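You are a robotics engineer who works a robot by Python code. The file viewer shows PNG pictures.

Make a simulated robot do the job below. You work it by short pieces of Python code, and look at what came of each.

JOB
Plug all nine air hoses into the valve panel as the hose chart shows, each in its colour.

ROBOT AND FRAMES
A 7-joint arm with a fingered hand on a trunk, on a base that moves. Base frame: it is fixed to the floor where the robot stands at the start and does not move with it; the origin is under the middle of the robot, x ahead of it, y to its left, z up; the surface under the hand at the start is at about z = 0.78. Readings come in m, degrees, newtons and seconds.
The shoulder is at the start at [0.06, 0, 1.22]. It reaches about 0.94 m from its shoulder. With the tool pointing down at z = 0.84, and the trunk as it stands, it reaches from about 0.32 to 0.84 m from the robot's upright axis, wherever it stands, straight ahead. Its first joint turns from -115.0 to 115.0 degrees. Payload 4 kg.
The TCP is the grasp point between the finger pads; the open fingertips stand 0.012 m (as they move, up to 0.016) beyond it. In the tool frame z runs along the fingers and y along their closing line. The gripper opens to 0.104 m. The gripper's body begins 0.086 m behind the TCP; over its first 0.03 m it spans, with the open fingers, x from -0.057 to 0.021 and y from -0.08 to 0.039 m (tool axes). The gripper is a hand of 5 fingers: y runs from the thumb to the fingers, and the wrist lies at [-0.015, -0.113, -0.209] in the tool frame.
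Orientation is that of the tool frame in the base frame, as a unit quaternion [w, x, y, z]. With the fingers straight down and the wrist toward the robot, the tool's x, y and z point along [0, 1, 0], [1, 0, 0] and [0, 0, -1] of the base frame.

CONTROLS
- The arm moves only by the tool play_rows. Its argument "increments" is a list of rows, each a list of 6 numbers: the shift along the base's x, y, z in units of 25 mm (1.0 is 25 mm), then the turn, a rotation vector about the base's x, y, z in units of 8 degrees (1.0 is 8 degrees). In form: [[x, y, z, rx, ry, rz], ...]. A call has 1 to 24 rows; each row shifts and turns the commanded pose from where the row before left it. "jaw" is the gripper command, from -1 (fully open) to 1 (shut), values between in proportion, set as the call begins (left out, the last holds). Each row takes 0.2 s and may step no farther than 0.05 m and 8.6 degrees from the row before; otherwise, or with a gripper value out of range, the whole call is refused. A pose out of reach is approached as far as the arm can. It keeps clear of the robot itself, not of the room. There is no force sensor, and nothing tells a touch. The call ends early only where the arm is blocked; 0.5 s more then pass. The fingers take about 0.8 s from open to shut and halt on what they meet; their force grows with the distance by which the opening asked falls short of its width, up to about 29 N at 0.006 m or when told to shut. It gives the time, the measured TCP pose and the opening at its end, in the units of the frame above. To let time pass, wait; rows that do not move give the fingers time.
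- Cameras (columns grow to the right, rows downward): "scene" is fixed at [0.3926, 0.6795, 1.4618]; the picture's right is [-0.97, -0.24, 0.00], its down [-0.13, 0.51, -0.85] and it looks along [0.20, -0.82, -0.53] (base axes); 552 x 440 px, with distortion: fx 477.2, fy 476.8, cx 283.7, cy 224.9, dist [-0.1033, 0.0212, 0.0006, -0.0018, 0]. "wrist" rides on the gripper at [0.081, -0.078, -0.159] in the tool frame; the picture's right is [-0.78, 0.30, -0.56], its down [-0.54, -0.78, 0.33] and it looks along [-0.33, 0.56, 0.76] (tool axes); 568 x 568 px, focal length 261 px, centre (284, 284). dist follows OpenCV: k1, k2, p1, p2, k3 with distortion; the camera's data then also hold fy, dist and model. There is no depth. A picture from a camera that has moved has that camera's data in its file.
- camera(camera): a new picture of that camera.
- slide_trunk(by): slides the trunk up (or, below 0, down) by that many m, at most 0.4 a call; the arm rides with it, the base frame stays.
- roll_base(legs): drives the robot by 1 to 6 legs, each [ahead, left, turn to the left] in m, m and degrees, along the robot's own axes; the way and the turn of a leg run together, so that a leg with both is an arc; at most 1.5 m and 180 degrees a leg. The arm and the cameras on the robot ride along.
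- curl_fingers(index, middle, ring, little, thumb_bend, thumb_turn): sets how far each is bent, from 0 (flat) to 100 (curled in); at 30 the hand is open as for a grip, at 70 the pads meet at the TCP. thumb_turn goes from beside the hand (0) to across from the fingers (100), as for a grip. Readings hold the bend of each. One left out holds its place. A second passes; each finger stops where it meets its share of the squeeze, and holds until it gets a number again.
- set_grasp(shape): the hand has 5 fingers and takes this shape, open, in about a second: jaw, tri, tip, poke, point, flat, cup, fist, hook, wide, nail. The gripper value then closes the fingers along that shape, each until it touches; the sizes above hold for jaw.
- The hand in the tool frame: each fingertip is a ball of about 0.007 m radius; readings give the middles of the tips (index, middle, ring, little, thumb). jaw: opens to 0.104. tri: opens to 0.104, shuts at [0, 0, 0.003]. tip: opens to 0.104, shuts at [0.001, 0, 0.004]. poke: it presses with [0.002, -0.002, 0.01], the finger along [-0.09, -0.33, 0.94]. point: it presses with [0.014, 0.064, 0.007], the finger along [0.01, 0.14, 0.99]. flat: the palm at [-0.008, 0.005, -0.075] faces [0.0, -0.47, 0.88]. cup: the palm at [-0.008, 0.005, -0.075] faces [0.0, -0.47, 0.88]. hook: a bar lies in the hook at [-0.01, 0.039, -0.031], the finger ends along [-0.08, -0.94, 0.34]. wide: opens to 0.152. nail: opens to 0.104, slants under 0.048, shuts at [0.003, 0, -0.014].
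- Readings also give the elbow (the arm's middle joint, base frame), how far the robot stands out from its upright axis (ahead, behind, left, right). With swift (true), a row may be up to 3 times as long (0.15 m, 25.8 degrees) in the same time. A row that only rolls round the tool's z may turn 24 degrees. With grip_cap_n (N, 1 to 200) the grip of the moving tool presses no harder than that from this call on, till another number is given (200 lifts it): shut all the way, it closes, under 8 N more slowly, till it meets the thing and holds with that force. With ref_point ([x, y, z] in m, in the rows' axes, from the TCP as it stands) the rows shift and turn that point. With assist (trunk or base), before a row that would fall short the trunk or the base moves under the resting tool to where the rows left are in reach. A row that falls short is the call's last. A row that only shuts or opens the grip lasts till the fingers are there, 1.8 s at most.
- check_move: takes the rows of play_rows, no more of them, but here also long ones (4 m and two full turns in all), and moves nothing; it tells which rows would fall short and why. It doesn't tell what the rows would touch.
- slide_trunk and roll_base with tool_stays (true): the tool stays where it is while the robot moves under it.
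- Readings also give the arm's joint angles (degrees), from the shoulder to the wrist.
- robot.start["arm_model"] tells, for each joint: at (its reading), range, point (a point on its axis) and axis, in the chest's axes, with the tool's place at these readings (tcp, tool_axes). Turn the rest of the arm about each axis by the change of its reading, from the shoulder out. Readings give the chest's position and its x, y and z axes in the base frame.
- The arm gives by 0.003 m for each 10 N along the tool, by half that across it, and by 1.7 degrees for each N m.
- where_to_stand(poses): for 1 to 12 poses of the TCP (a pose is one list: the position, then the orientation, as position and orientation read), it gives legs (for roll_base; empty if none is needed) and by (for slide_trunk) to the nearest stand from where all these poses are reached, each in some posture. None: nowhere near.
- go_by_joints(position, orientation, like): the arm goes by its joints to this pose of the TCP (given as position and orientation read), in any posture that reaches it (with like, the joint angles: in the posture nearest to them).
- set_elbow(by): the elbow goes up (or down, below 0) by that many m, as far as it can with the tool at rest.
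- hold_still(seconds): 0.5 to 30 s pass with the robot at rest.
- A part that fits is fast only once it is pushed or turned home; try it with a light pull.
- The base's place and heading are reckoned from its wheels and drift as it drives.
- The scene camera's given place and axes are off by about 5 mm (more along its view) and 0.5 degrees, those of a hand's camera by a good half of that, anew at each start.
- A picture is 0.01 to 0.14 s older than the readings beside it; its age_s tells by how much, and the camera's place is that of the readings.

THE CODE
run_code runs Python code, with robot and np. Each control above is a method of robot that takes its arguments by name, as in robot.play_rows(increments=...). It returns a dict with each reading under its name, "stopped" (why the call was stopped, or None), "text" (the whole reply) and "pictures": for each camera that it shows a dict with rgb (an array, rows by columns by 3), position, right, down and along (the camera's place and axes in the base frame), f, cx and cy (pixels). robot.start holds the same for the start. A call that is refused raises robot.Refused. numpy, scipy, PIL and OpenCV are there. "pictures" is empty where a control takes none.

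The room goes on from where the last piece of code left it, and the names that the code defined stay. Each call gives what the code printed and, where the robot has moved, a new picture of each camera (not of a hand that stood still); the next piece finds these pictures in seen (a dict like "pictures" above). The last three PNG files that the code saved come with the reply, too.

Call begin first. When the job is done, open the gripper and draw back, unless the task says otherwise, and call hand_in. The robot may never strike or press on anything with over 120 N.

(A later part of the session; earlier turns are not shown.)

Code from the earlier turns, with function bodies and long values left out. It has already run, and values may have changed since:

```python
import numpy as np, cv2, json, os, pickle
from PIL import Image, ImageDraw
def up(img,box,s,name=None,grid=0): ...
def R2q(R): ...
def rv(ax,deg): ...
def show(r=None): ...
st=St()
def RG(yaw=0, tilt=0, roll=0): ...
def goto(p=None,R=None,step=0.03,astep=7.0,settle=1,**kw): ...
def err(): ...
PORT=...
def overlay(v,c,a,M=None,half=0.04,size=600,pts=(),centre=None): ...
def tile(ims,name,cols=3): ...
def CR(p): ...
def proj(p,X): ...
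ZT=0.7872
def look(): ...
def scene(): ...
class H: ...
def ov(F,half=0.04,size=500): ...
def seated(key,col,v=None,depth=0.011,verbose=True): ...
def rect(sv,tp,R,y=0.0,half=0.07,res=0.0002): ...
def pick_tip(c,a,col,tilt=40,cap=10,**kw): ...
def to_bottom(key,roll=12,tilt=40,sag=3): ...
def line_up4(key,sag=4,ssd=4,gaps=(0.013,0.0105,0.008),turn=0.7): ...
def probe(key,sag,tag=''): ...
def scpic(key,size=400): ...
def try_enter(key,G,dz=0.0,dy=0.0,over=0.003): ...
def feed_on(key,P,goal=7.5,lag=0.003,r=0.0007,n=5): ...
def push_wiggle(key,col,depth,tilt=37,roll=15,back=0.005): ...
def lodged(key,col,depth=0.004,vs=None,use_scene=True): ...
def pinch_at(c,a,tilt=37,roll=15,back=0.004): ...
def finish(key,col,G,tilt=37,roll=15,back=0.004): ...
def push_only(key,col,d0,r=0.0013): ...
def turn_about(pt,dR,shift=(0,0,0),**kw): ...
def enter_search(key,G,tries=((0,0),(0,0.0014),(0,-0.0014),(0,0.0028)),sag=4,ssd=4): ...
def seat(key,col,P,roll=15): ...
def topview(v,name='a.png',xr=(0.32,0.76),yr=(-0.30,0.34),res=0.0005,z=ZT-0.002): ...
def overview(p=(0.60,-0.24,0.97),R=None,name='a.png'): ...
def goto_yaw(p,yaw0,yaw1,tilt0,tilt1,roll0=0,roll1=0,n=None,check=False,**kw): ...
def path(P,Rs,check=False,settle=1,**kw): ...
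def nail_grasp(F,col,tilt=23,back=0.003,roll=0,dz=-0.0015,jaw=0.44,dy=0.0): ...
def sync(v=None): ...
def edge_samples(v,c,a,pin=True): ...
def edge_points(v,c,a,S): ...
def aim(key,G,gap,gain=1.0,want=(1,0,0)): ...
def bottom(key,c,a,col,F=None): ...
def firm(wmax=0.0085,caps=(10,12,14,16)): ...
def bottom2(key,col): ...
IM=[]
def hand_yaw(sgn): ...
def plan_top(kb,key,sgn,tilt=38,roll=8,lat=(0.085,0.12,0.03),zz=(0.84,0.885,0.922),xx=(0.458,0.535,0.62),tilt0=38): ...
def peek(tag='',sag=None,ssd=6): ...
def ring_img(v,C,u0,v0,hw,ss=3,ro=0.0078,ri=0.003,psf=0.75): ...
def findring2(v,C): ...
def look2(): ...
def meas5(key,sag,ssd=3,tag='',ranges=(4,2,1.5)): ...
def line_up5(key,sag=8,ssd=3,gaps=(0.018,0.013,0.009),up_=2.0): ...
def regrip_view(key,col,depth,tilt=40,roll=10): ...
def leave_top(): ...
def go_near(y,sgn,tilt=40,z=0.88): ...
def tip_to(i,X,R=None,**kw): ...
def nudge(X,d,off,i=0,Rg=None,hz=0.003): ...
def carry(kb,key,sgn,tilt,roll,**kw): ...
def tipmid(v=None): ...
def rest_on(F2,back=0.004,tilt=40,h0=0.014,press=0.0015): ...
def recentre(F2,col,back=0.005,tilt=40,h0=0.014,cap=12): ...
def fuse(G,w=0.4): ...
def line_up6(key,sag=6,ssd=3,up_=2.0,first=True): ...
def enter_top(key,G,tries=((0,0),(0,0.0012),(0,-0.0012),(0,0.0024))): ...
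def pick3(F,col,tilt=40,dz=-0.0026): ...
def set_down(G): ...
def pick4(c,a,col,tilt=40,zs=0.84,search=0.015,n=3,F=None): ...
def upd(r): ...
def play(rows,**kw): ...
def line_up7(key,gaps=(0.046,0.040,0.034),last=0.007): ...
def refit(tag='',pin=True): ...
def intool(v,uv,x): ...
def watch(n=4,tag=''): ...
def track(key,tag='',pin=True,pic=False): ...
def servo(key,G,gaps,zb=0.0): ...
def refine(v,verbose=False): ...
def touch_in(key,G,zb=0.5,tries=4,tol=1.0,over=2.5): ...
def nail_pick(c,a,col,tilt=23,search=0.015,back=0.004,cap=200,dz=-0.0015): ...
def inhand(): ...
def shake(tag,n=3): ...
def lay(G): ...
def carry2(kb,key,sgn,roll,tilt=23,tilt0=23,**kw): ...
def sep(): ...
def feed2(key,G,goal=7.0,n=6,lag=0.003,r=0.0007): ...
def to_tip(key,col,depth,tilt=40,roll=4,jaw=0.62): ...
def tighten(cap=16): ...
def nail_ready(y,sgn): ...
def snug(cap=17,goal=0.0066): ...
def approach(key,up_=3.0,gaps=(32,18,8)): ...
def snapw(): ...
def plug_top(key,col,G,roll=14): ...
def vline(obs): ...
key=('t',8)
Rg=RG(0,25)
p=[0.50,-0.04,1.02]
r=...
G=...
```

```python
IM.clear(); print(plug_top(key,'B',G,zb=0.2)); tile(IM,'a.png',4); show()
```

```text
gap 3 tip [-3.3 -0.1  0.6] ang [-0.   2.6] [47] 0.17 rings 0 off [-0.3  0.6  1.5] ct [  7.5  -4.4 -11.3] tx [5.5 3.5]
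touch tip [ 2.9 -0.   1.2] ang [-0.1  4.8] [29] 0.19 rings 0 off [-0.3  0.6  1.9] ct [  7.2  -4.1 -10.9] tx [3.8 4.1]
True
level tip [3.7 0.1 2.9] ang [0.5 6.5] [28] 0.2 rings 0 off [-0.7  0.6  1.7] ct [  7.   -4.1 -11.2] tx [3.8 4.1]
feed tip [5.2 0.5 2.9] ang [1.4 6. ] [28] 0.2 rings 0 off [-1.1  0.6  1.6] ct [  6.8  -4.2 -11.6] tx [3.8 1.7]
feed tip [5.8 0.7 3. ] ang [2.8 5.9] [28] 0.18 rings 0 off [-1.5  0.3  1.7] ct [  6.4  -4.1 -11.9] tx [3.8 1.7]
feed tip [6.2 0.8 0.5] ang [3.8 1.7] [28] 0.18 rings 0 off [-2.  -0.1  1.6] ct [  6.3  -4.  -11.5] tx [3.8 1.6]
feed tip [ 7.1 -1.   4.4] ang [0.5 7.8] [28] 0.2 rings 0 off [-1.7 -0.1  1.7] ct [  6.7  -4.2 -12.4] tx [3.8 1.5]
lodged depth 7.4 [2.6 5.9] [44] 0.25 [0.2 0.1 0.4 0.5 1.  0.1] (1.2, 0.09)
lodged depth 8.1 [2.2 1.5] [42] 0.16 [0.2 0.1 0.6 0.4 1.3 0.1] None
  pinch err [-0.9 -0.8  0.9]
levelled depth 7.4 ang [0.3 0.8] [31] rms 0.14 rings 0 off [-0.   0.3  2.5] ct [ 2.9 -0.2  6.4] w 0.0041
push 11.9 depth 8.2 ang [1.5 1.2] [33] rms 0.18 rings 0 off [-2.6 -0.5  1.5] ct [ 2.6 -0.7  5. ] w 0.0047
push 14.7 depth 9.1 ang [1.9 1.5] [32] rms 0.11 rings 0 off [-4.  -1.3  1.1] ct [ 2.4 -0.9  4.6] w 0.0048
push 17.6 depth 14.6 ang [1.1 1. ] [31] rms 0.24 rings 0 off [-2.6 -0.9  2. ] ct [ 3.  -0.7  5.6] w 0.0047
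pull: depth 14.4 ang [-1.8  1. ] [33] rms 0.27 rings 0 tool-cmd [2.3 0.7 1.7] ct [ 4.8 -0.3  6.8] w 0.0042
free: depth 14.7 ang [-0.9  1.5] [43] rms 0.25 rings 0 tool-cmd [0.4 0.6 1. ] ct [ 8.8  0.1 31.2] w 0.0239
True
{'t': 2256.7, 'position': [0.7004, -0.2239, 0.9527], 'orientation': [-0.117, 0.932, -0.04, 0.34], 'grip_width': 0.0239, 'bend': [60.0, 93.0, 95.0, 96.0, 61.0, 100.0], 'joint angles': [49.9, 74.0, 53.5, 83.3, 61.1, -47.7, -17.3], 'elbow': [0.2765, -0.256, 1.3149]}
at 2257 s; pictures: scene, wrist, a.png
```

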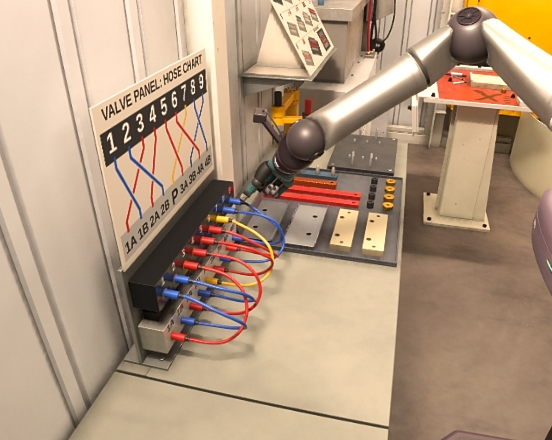

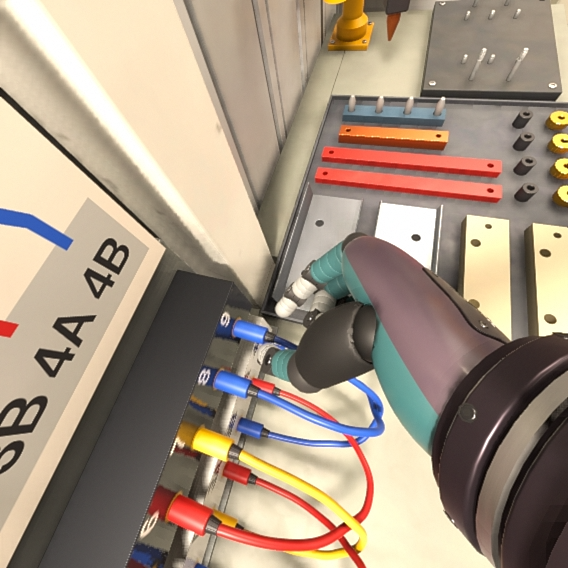

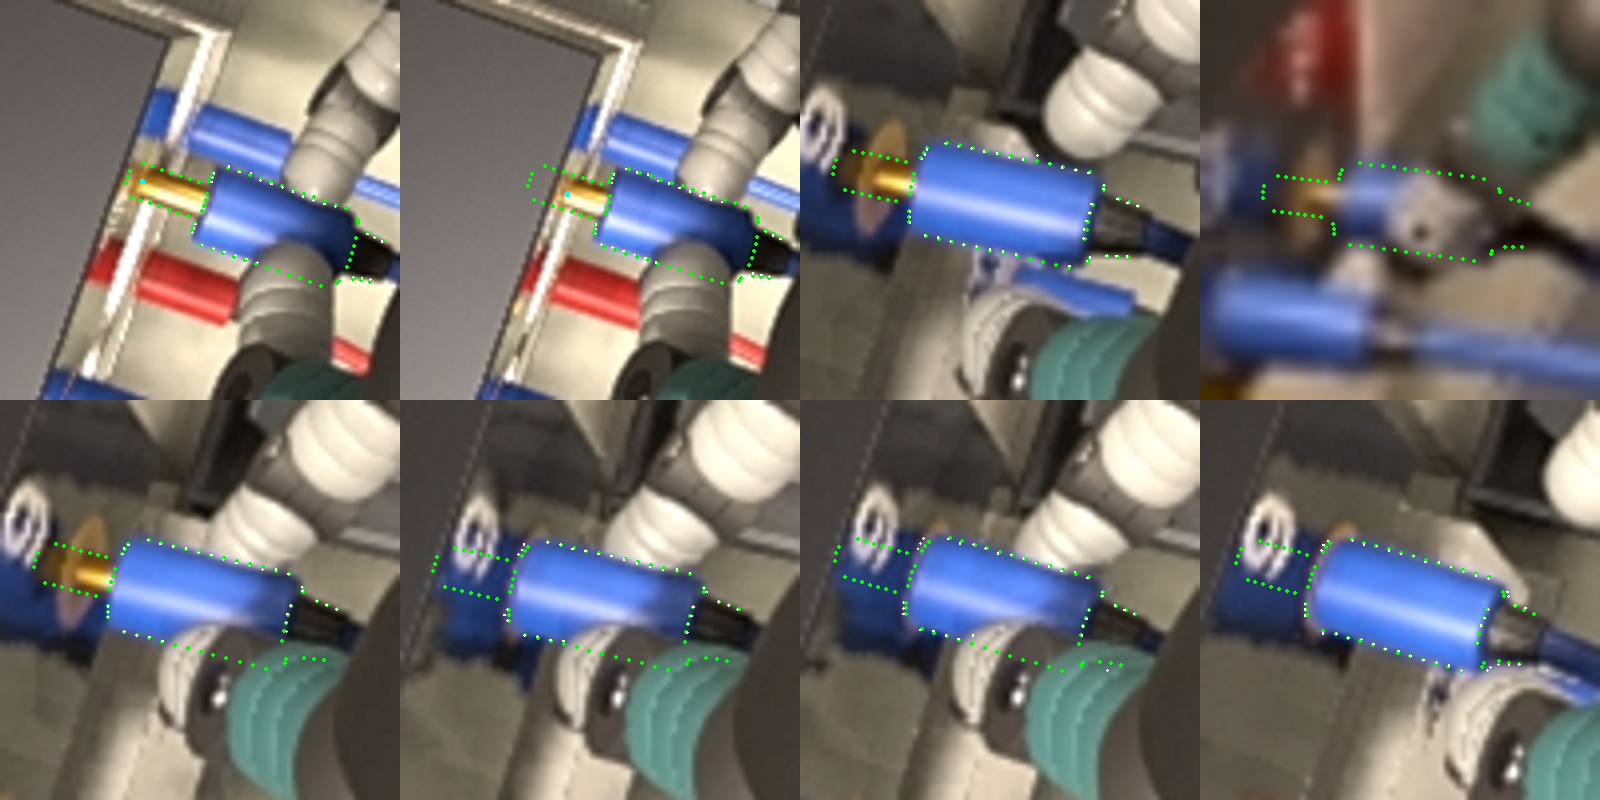

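```python
IM.clear()
COL={('b',k):c for k,c in enumerate('RBRBYRBRB')}; COL.update({('t',k):c for k,c in enumerate('BBRRRRYBB')})
goto(st.pc+[-0.02,0,0.035],step=0.015,settle=0)
RES={k:[] for k in COL}; PIC={}; VS=[]
for y in (-0.25,-0.19,-0.13,-0.07,-0.01,0.05):
    goto([0.675,y,0.985],RG(0,28,14),step=0.02,settle=3); v=look(); VS.append(v)
    for k,c in COL.items():
        u=proj(v,PORT[k]+[-0.013,0,0])
        if not(20<u[0]<548 and 20<u[1]<548) or abs(PORT[k][1]-v['position'][1])>0.125: continue
        Gs=[seated(k,c,v=v,depth=d,verbose=False) for d in (0.010,0.014)]; G=max(Gs,key=lambda g:g['n'][0]-30*g['rms'])
        if G['n'][0]>=30 and G['rms']<0.32:
            RES[k].append(round(float(G['depth']),1))
            if k not in PIC or G['n'][0]>PIC[k][0]: PIC[k]=(G['n'][0],overlay(v,G['c'],None,half=0.026,size=200))
for k in sorted(RES): print(k,COL[k],RES[k])
tile([PIC[(r,k)][1] if (r,k) in PIC else np.zeros((200,200,3),np.uint8) for r in 'tb' for k in range(9)],'a.png',9)
```

```text
('b', 0) R [14.6, 13.8]
('b', 1) B [13.7, 14.5]
('b', 2) R [13.5, 13.9]
('b', 3) B [13.9, 14.5, 13.7]
('b', 4) Y [14.8, 13.8, 13.1, 14.5]
('b', 5) R [14.6, 13.7, 14.6]
('b', 6) B [14.2, 13.8, 13.5]
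('b', 7) R [14.0, 13.8]
('b', 8) B [14.4]
('t', 0) B [14.7, 14.6]
('t', 1) B [13.3, 14.4, 14.9]
('t', 2) R [13.9, 15.5, 14.5]
('t', 3) R [14.6, 14.2, 15.4, 14.4]
('t', 4) R [14.6, 13.8, 14.1, 15.4]
('t', 5) R [13.6, 14.2, 13.8, 14.0, 14.7]
('t', 6) Y [13.8, 14.6, 14.2, 14.0]
('t', 7) B [14.6, 15.3, 15.1]
('t', 8) B [14.8, 15.3]
at 2265 s; pictures: scene, wrist, a.png
```

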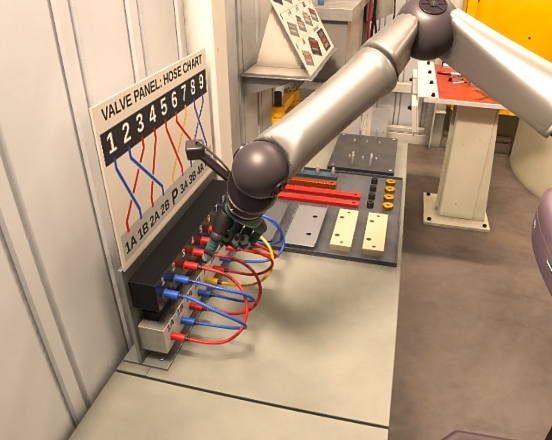

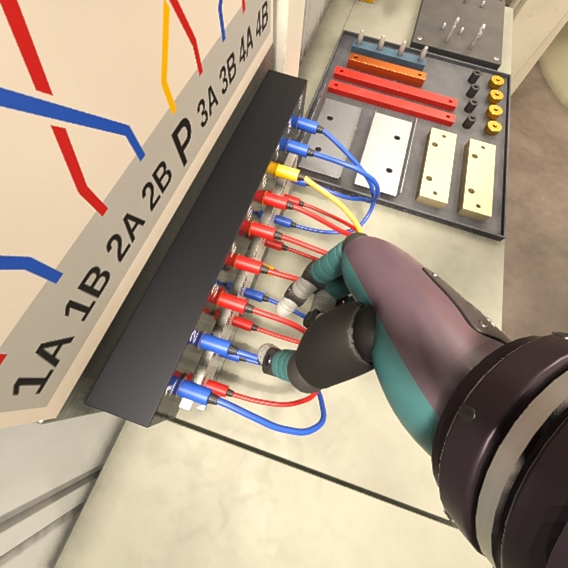

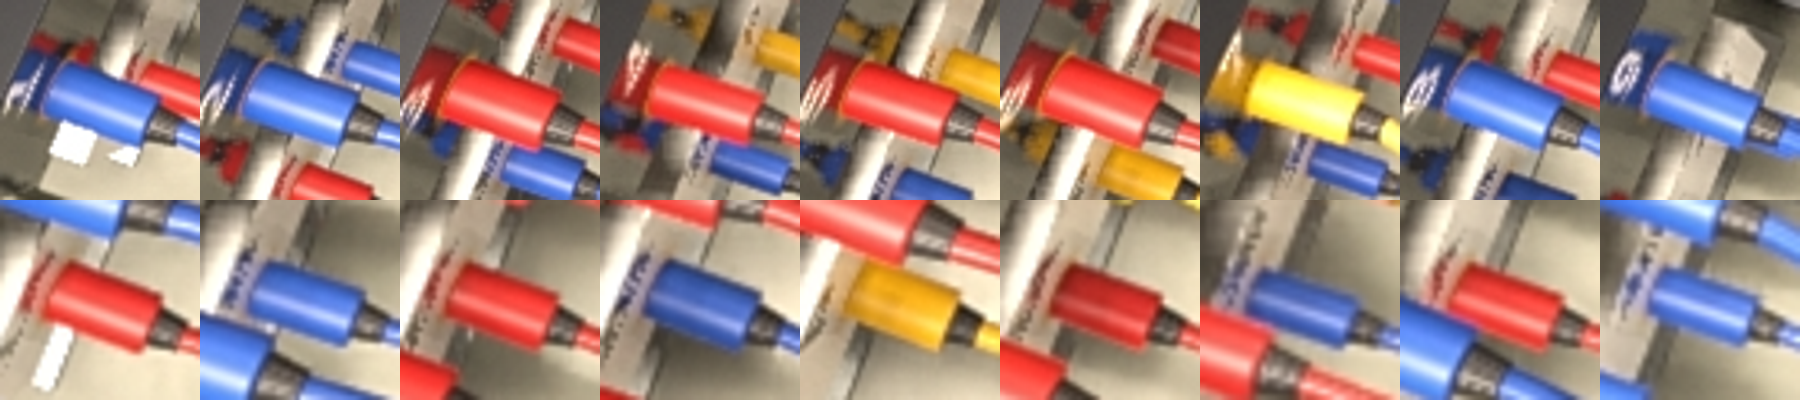

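```python
goto([0.58,0.03,1.02],RG(0,30),step=0.02,settle=0)
goto_yaw([0.46,-0.03,0.96],0,90,30,42,settle=0)
goto([0.46,-0.06,0.93],RG(100,50,-12),step=0.015,settle=3,jaw=0.0); v=look(); show()
up(v,(200,0,568,330),3.2,'a.png')
sv=scene(); s0=robot.start['pictures']['scene']
Image.fromarray(np.hstack([np.array(up(s,(110,0,440,400),2.4)) for s in (s0['rgb'],sv['rgb'])])).save('b.png')
```

```text
{'t': 2272.7, 'position': [0.4601, -0.0589, 0.9324], 'orientation': [-0.261, 0.545, 0.72, 0.342], 'grip_width': 0.0504, 'bend': [49.0, 93.0, 95.0, 96.0, 51.0, 100.0], 'joint angles': [93.3, 101.6, 65.6, 103.9, -28.1, 32.7, -39.1], 'elbow': [0.0389, -0.34, 1.1501]}
at 2273 s; pictures: scene, wrist, a.png, b.png
```

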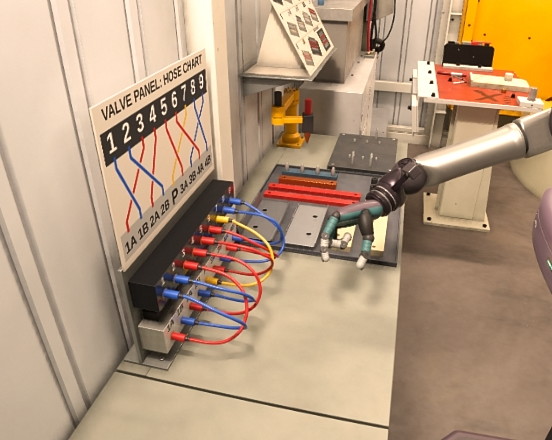

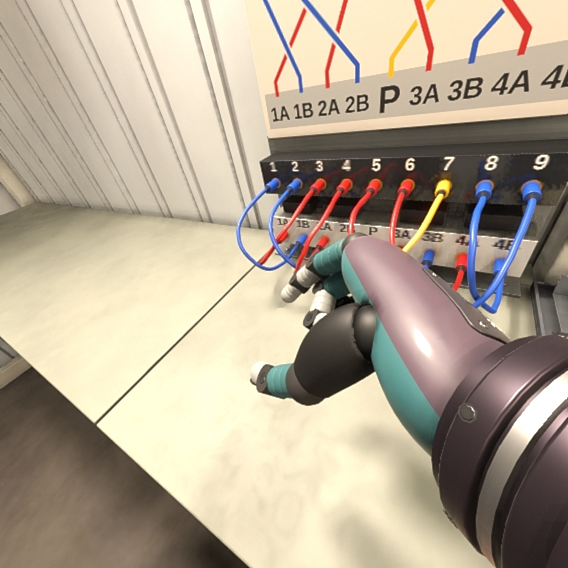

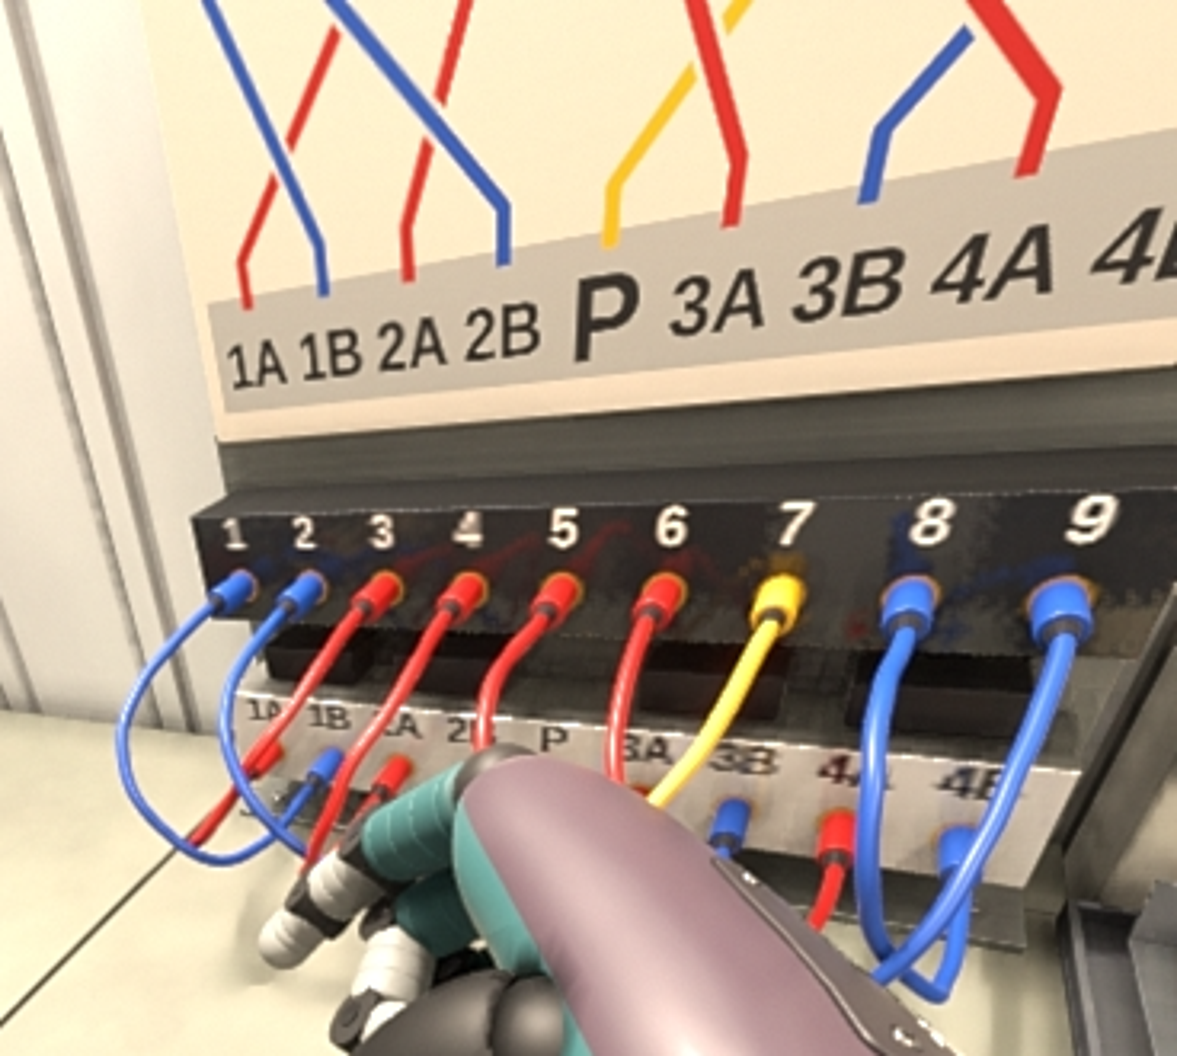

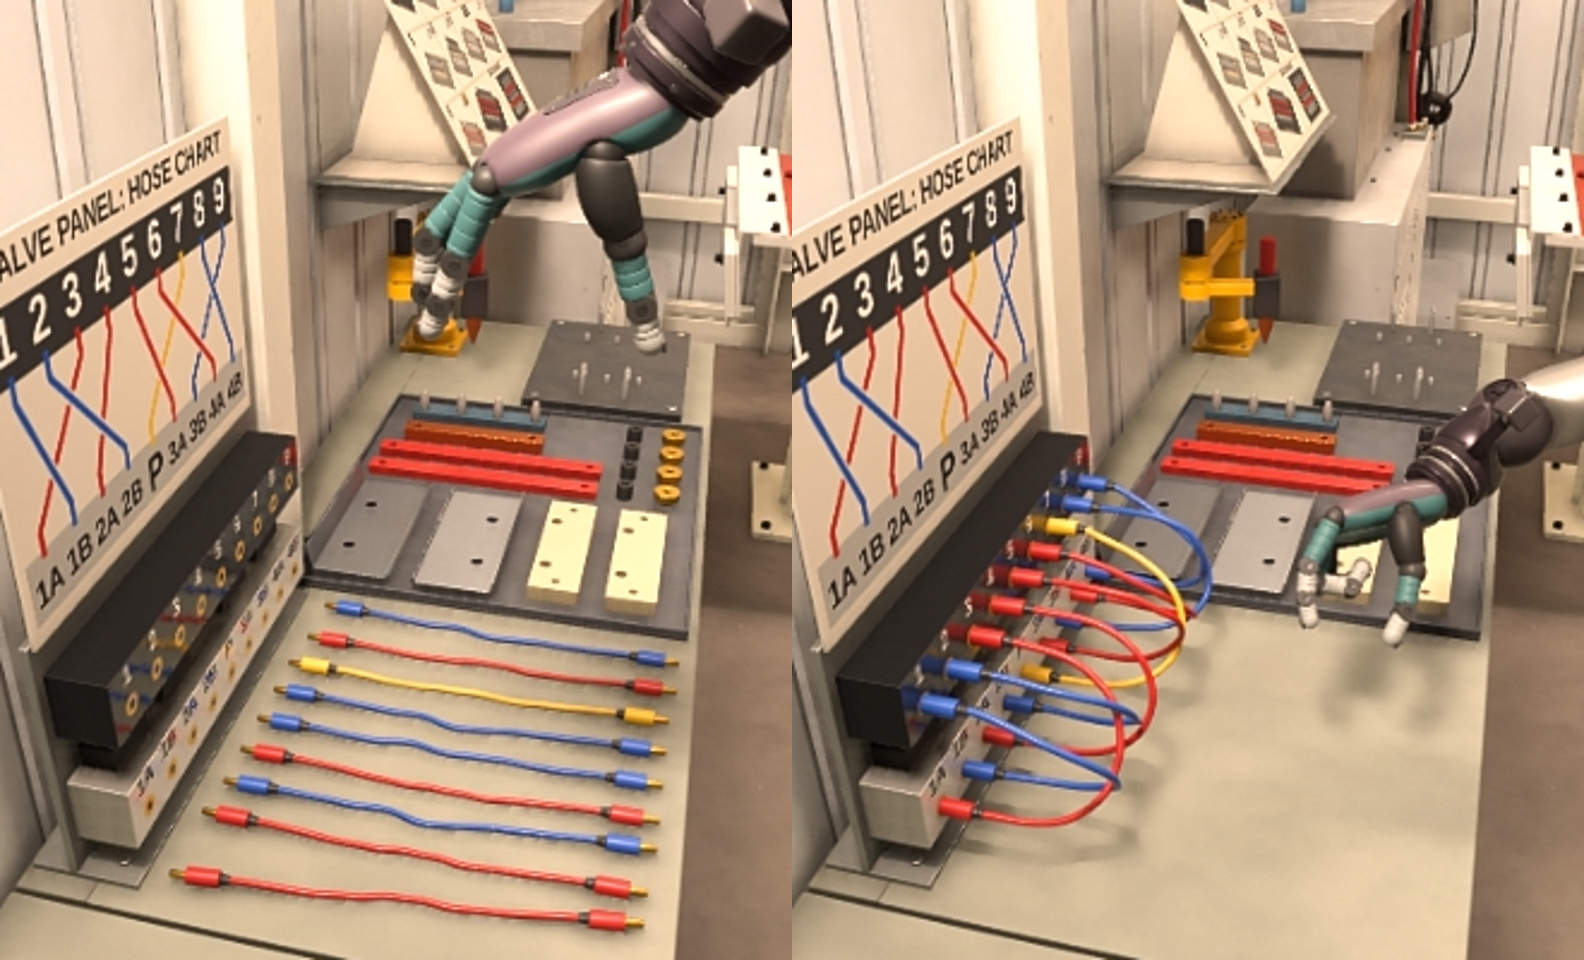

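```python
r=goto([0.43,-0.03,1.03],RG(90,25),step=0.02,settle=2,jaw=-1)
try:
    print(r['text'])
except Exception as e:
    print(type(r), e)
r=robot.hold_still(seconds=3)
print(r['text'])
from PIL import Image
p=robot.camera(camera='scene')['pictures']['scene']
Image.fromarray(p['rgb']).resize((1104,880),Image.LANCZOS).save('final_scene.png')
p=robot.camera(camera='wrist')['pictures']['wrist']
Image.fromarray(p['rgb']).resize((1136,1136),Image.LANCZOS).save('final_wrist.png')
```

```text
t: 2275.0
position: [0.4326, -0.0282, 1.0328]
orientation: [-0.153, 0.689, 0.692, 0.154]
grip_width: 0.0992
shape: tip
bend: [31.0, 93.0, 95.0, 96.0, 33.0, 97.0]
fingertips: [[0.0008, 0.058, 0.0017], [-0.0092, -0.0041, -0.047], [-0.0242, -0.0074, -0.0543], [-0.0358, -0.0077, -0.0626], [0.0, -0.0596, 0.0018]]
joint angles: [80.5, 45.6, 62.0, 131.3, -18.3, 1.1, -9.0]
elbow: [0.1011, -0.251, 1.4635]
joints allow a turn about the tool's z of: [40.0, -210.0]
trunk travel left (down, up): [-0.8, 0.19]
robot x, y, heading: [-0.0007, -0.0005, 0.1]
stands out: [0.499, 0.276, 0.276, 0.328]
chest position: [0.001, -0.0002, 1.2194]
chest axes: [[1.0, 0.0, -0.0008], [0.0, 1.0, 0.0003], [0.0008, -0.0003, 1.0]]
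t: 2278.0
position: [0.4295, -0.0289, 1.0318]
orientation: [-0.153, 0.689, 0.692, 0.154]
grip_width: 0.0992
shape: tip
bend: [31.0, 93.0, 95.0, 96.0, 33.0, 97.0]
fingertips: [[0.0008, 0.058, 0.0017], [-0.0092, -0.0041, -0.047], [-0.0242, -0.0074, -0.0543], [-0.0358, -0.0077, -0.0626], [0.0, -0.0596, 0.0018]]
joint angles: [80.8, 45.7, 62.2, 131.3, -18.3, 1.2, -9.1]
elbow: [0.1004, -0.2487, 1.4626]
trunk travel left (down, up): [-0.8, 0.19]
robot x, y, heading: [-0.0007, -0.0005, 0.1]
stands out: [0.499, 0.276, 0.276, 0.329]
chest position: [0.001, -0.0002, 1.2194]
chest axes: [[1.0, 0.0, -0.0007], [0.0, 1.0, 0.0003], [0.0007, -0.0003, 1.0]]
at 2278 s; pictures: scene, wrist, final_scene.png, final_wrist.png
```

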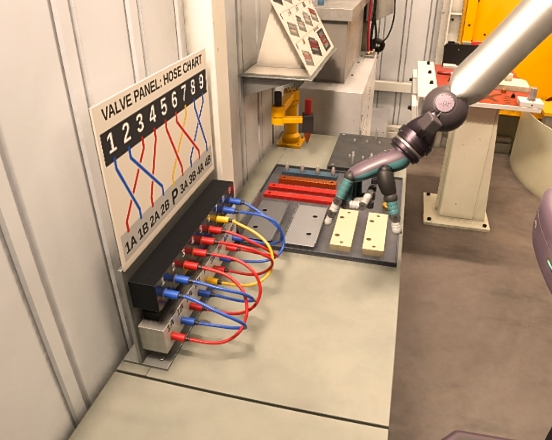

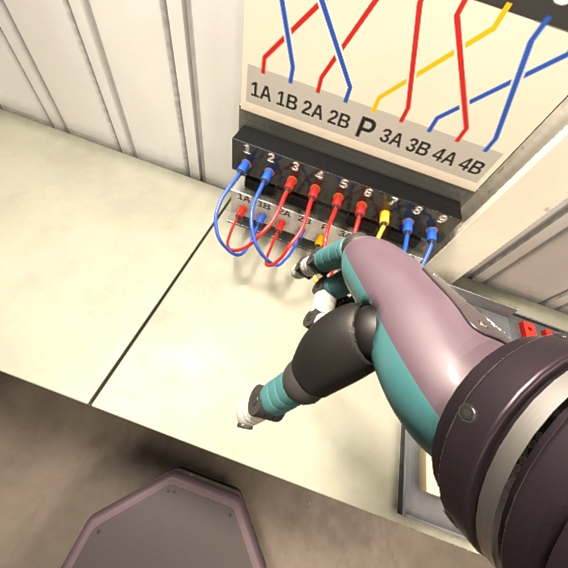

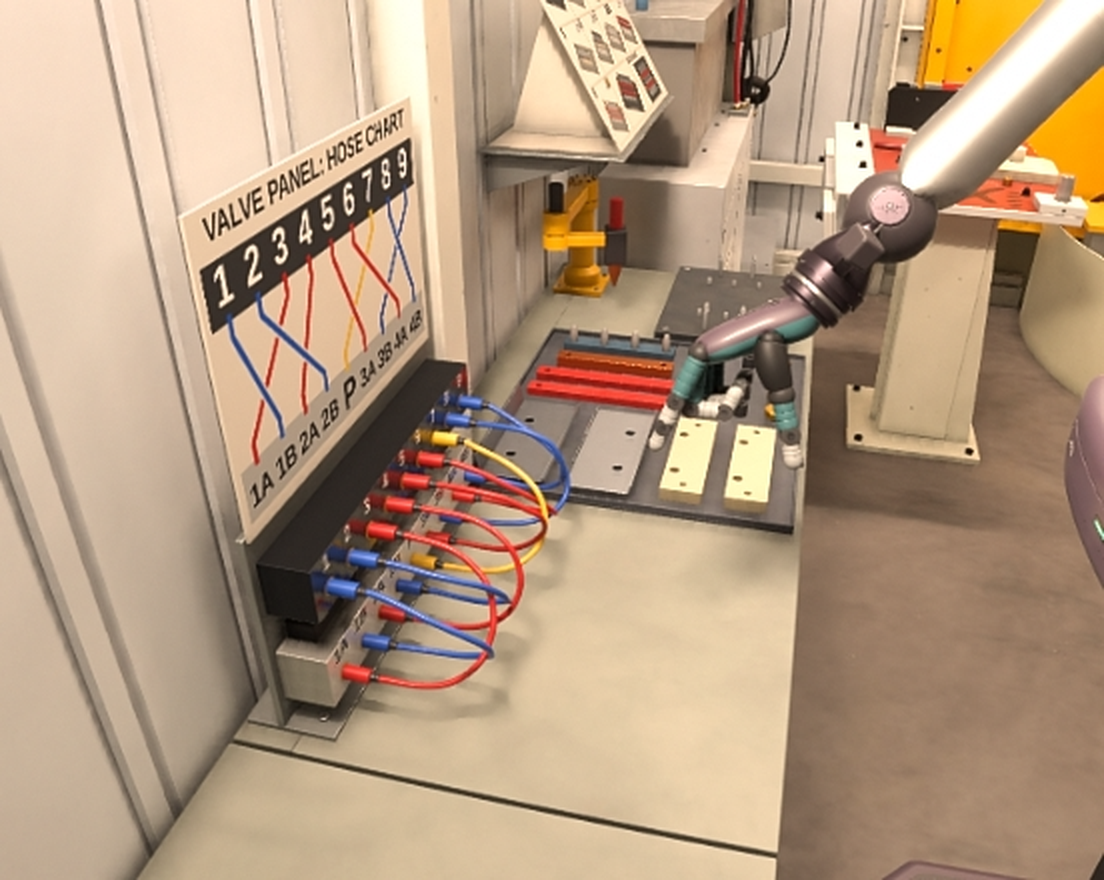

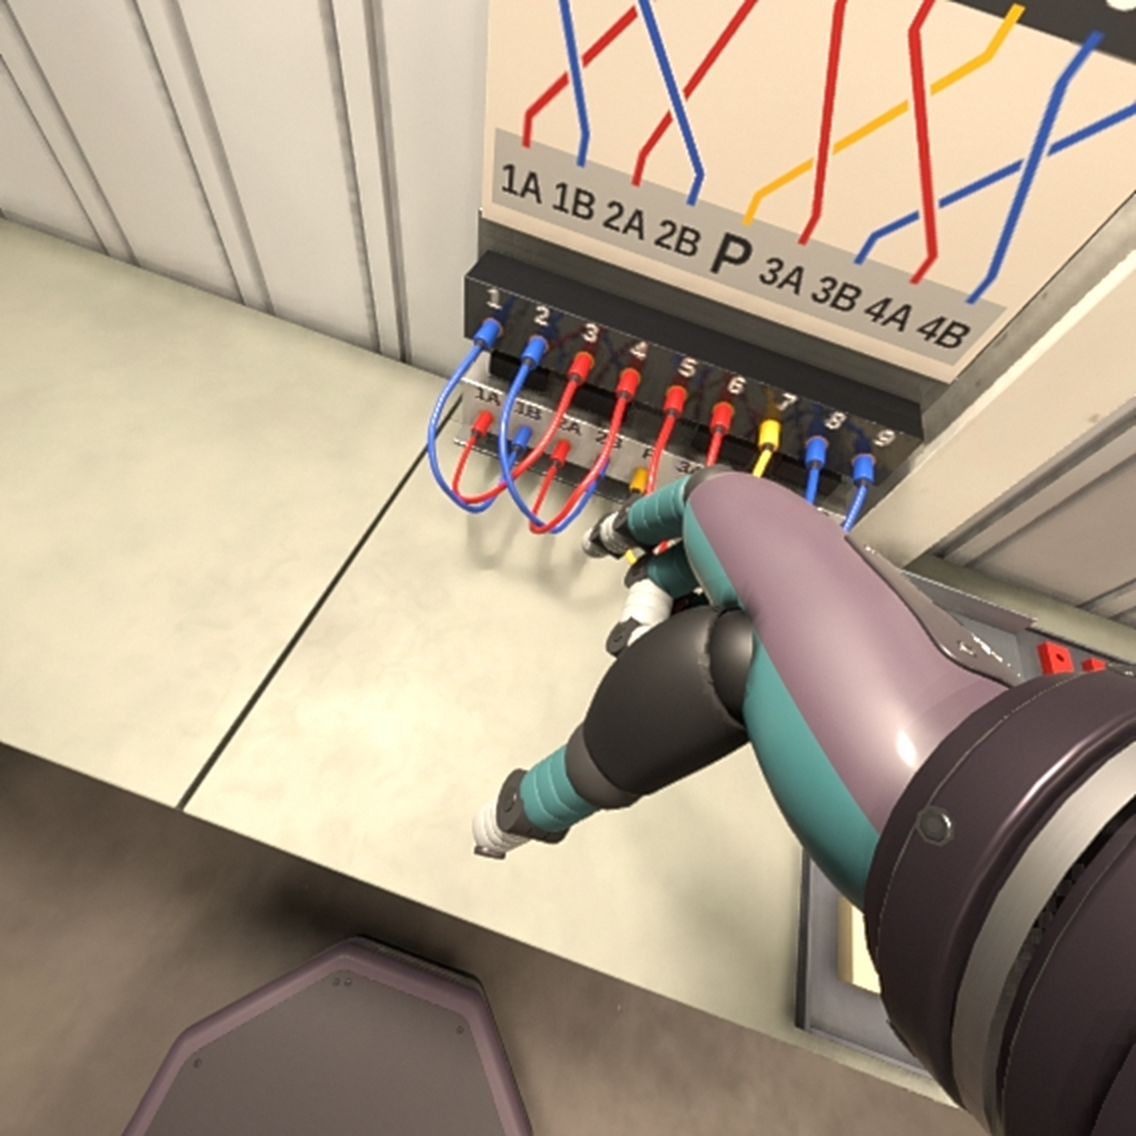

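Request:
hand_in()

```text
Handed in.
```

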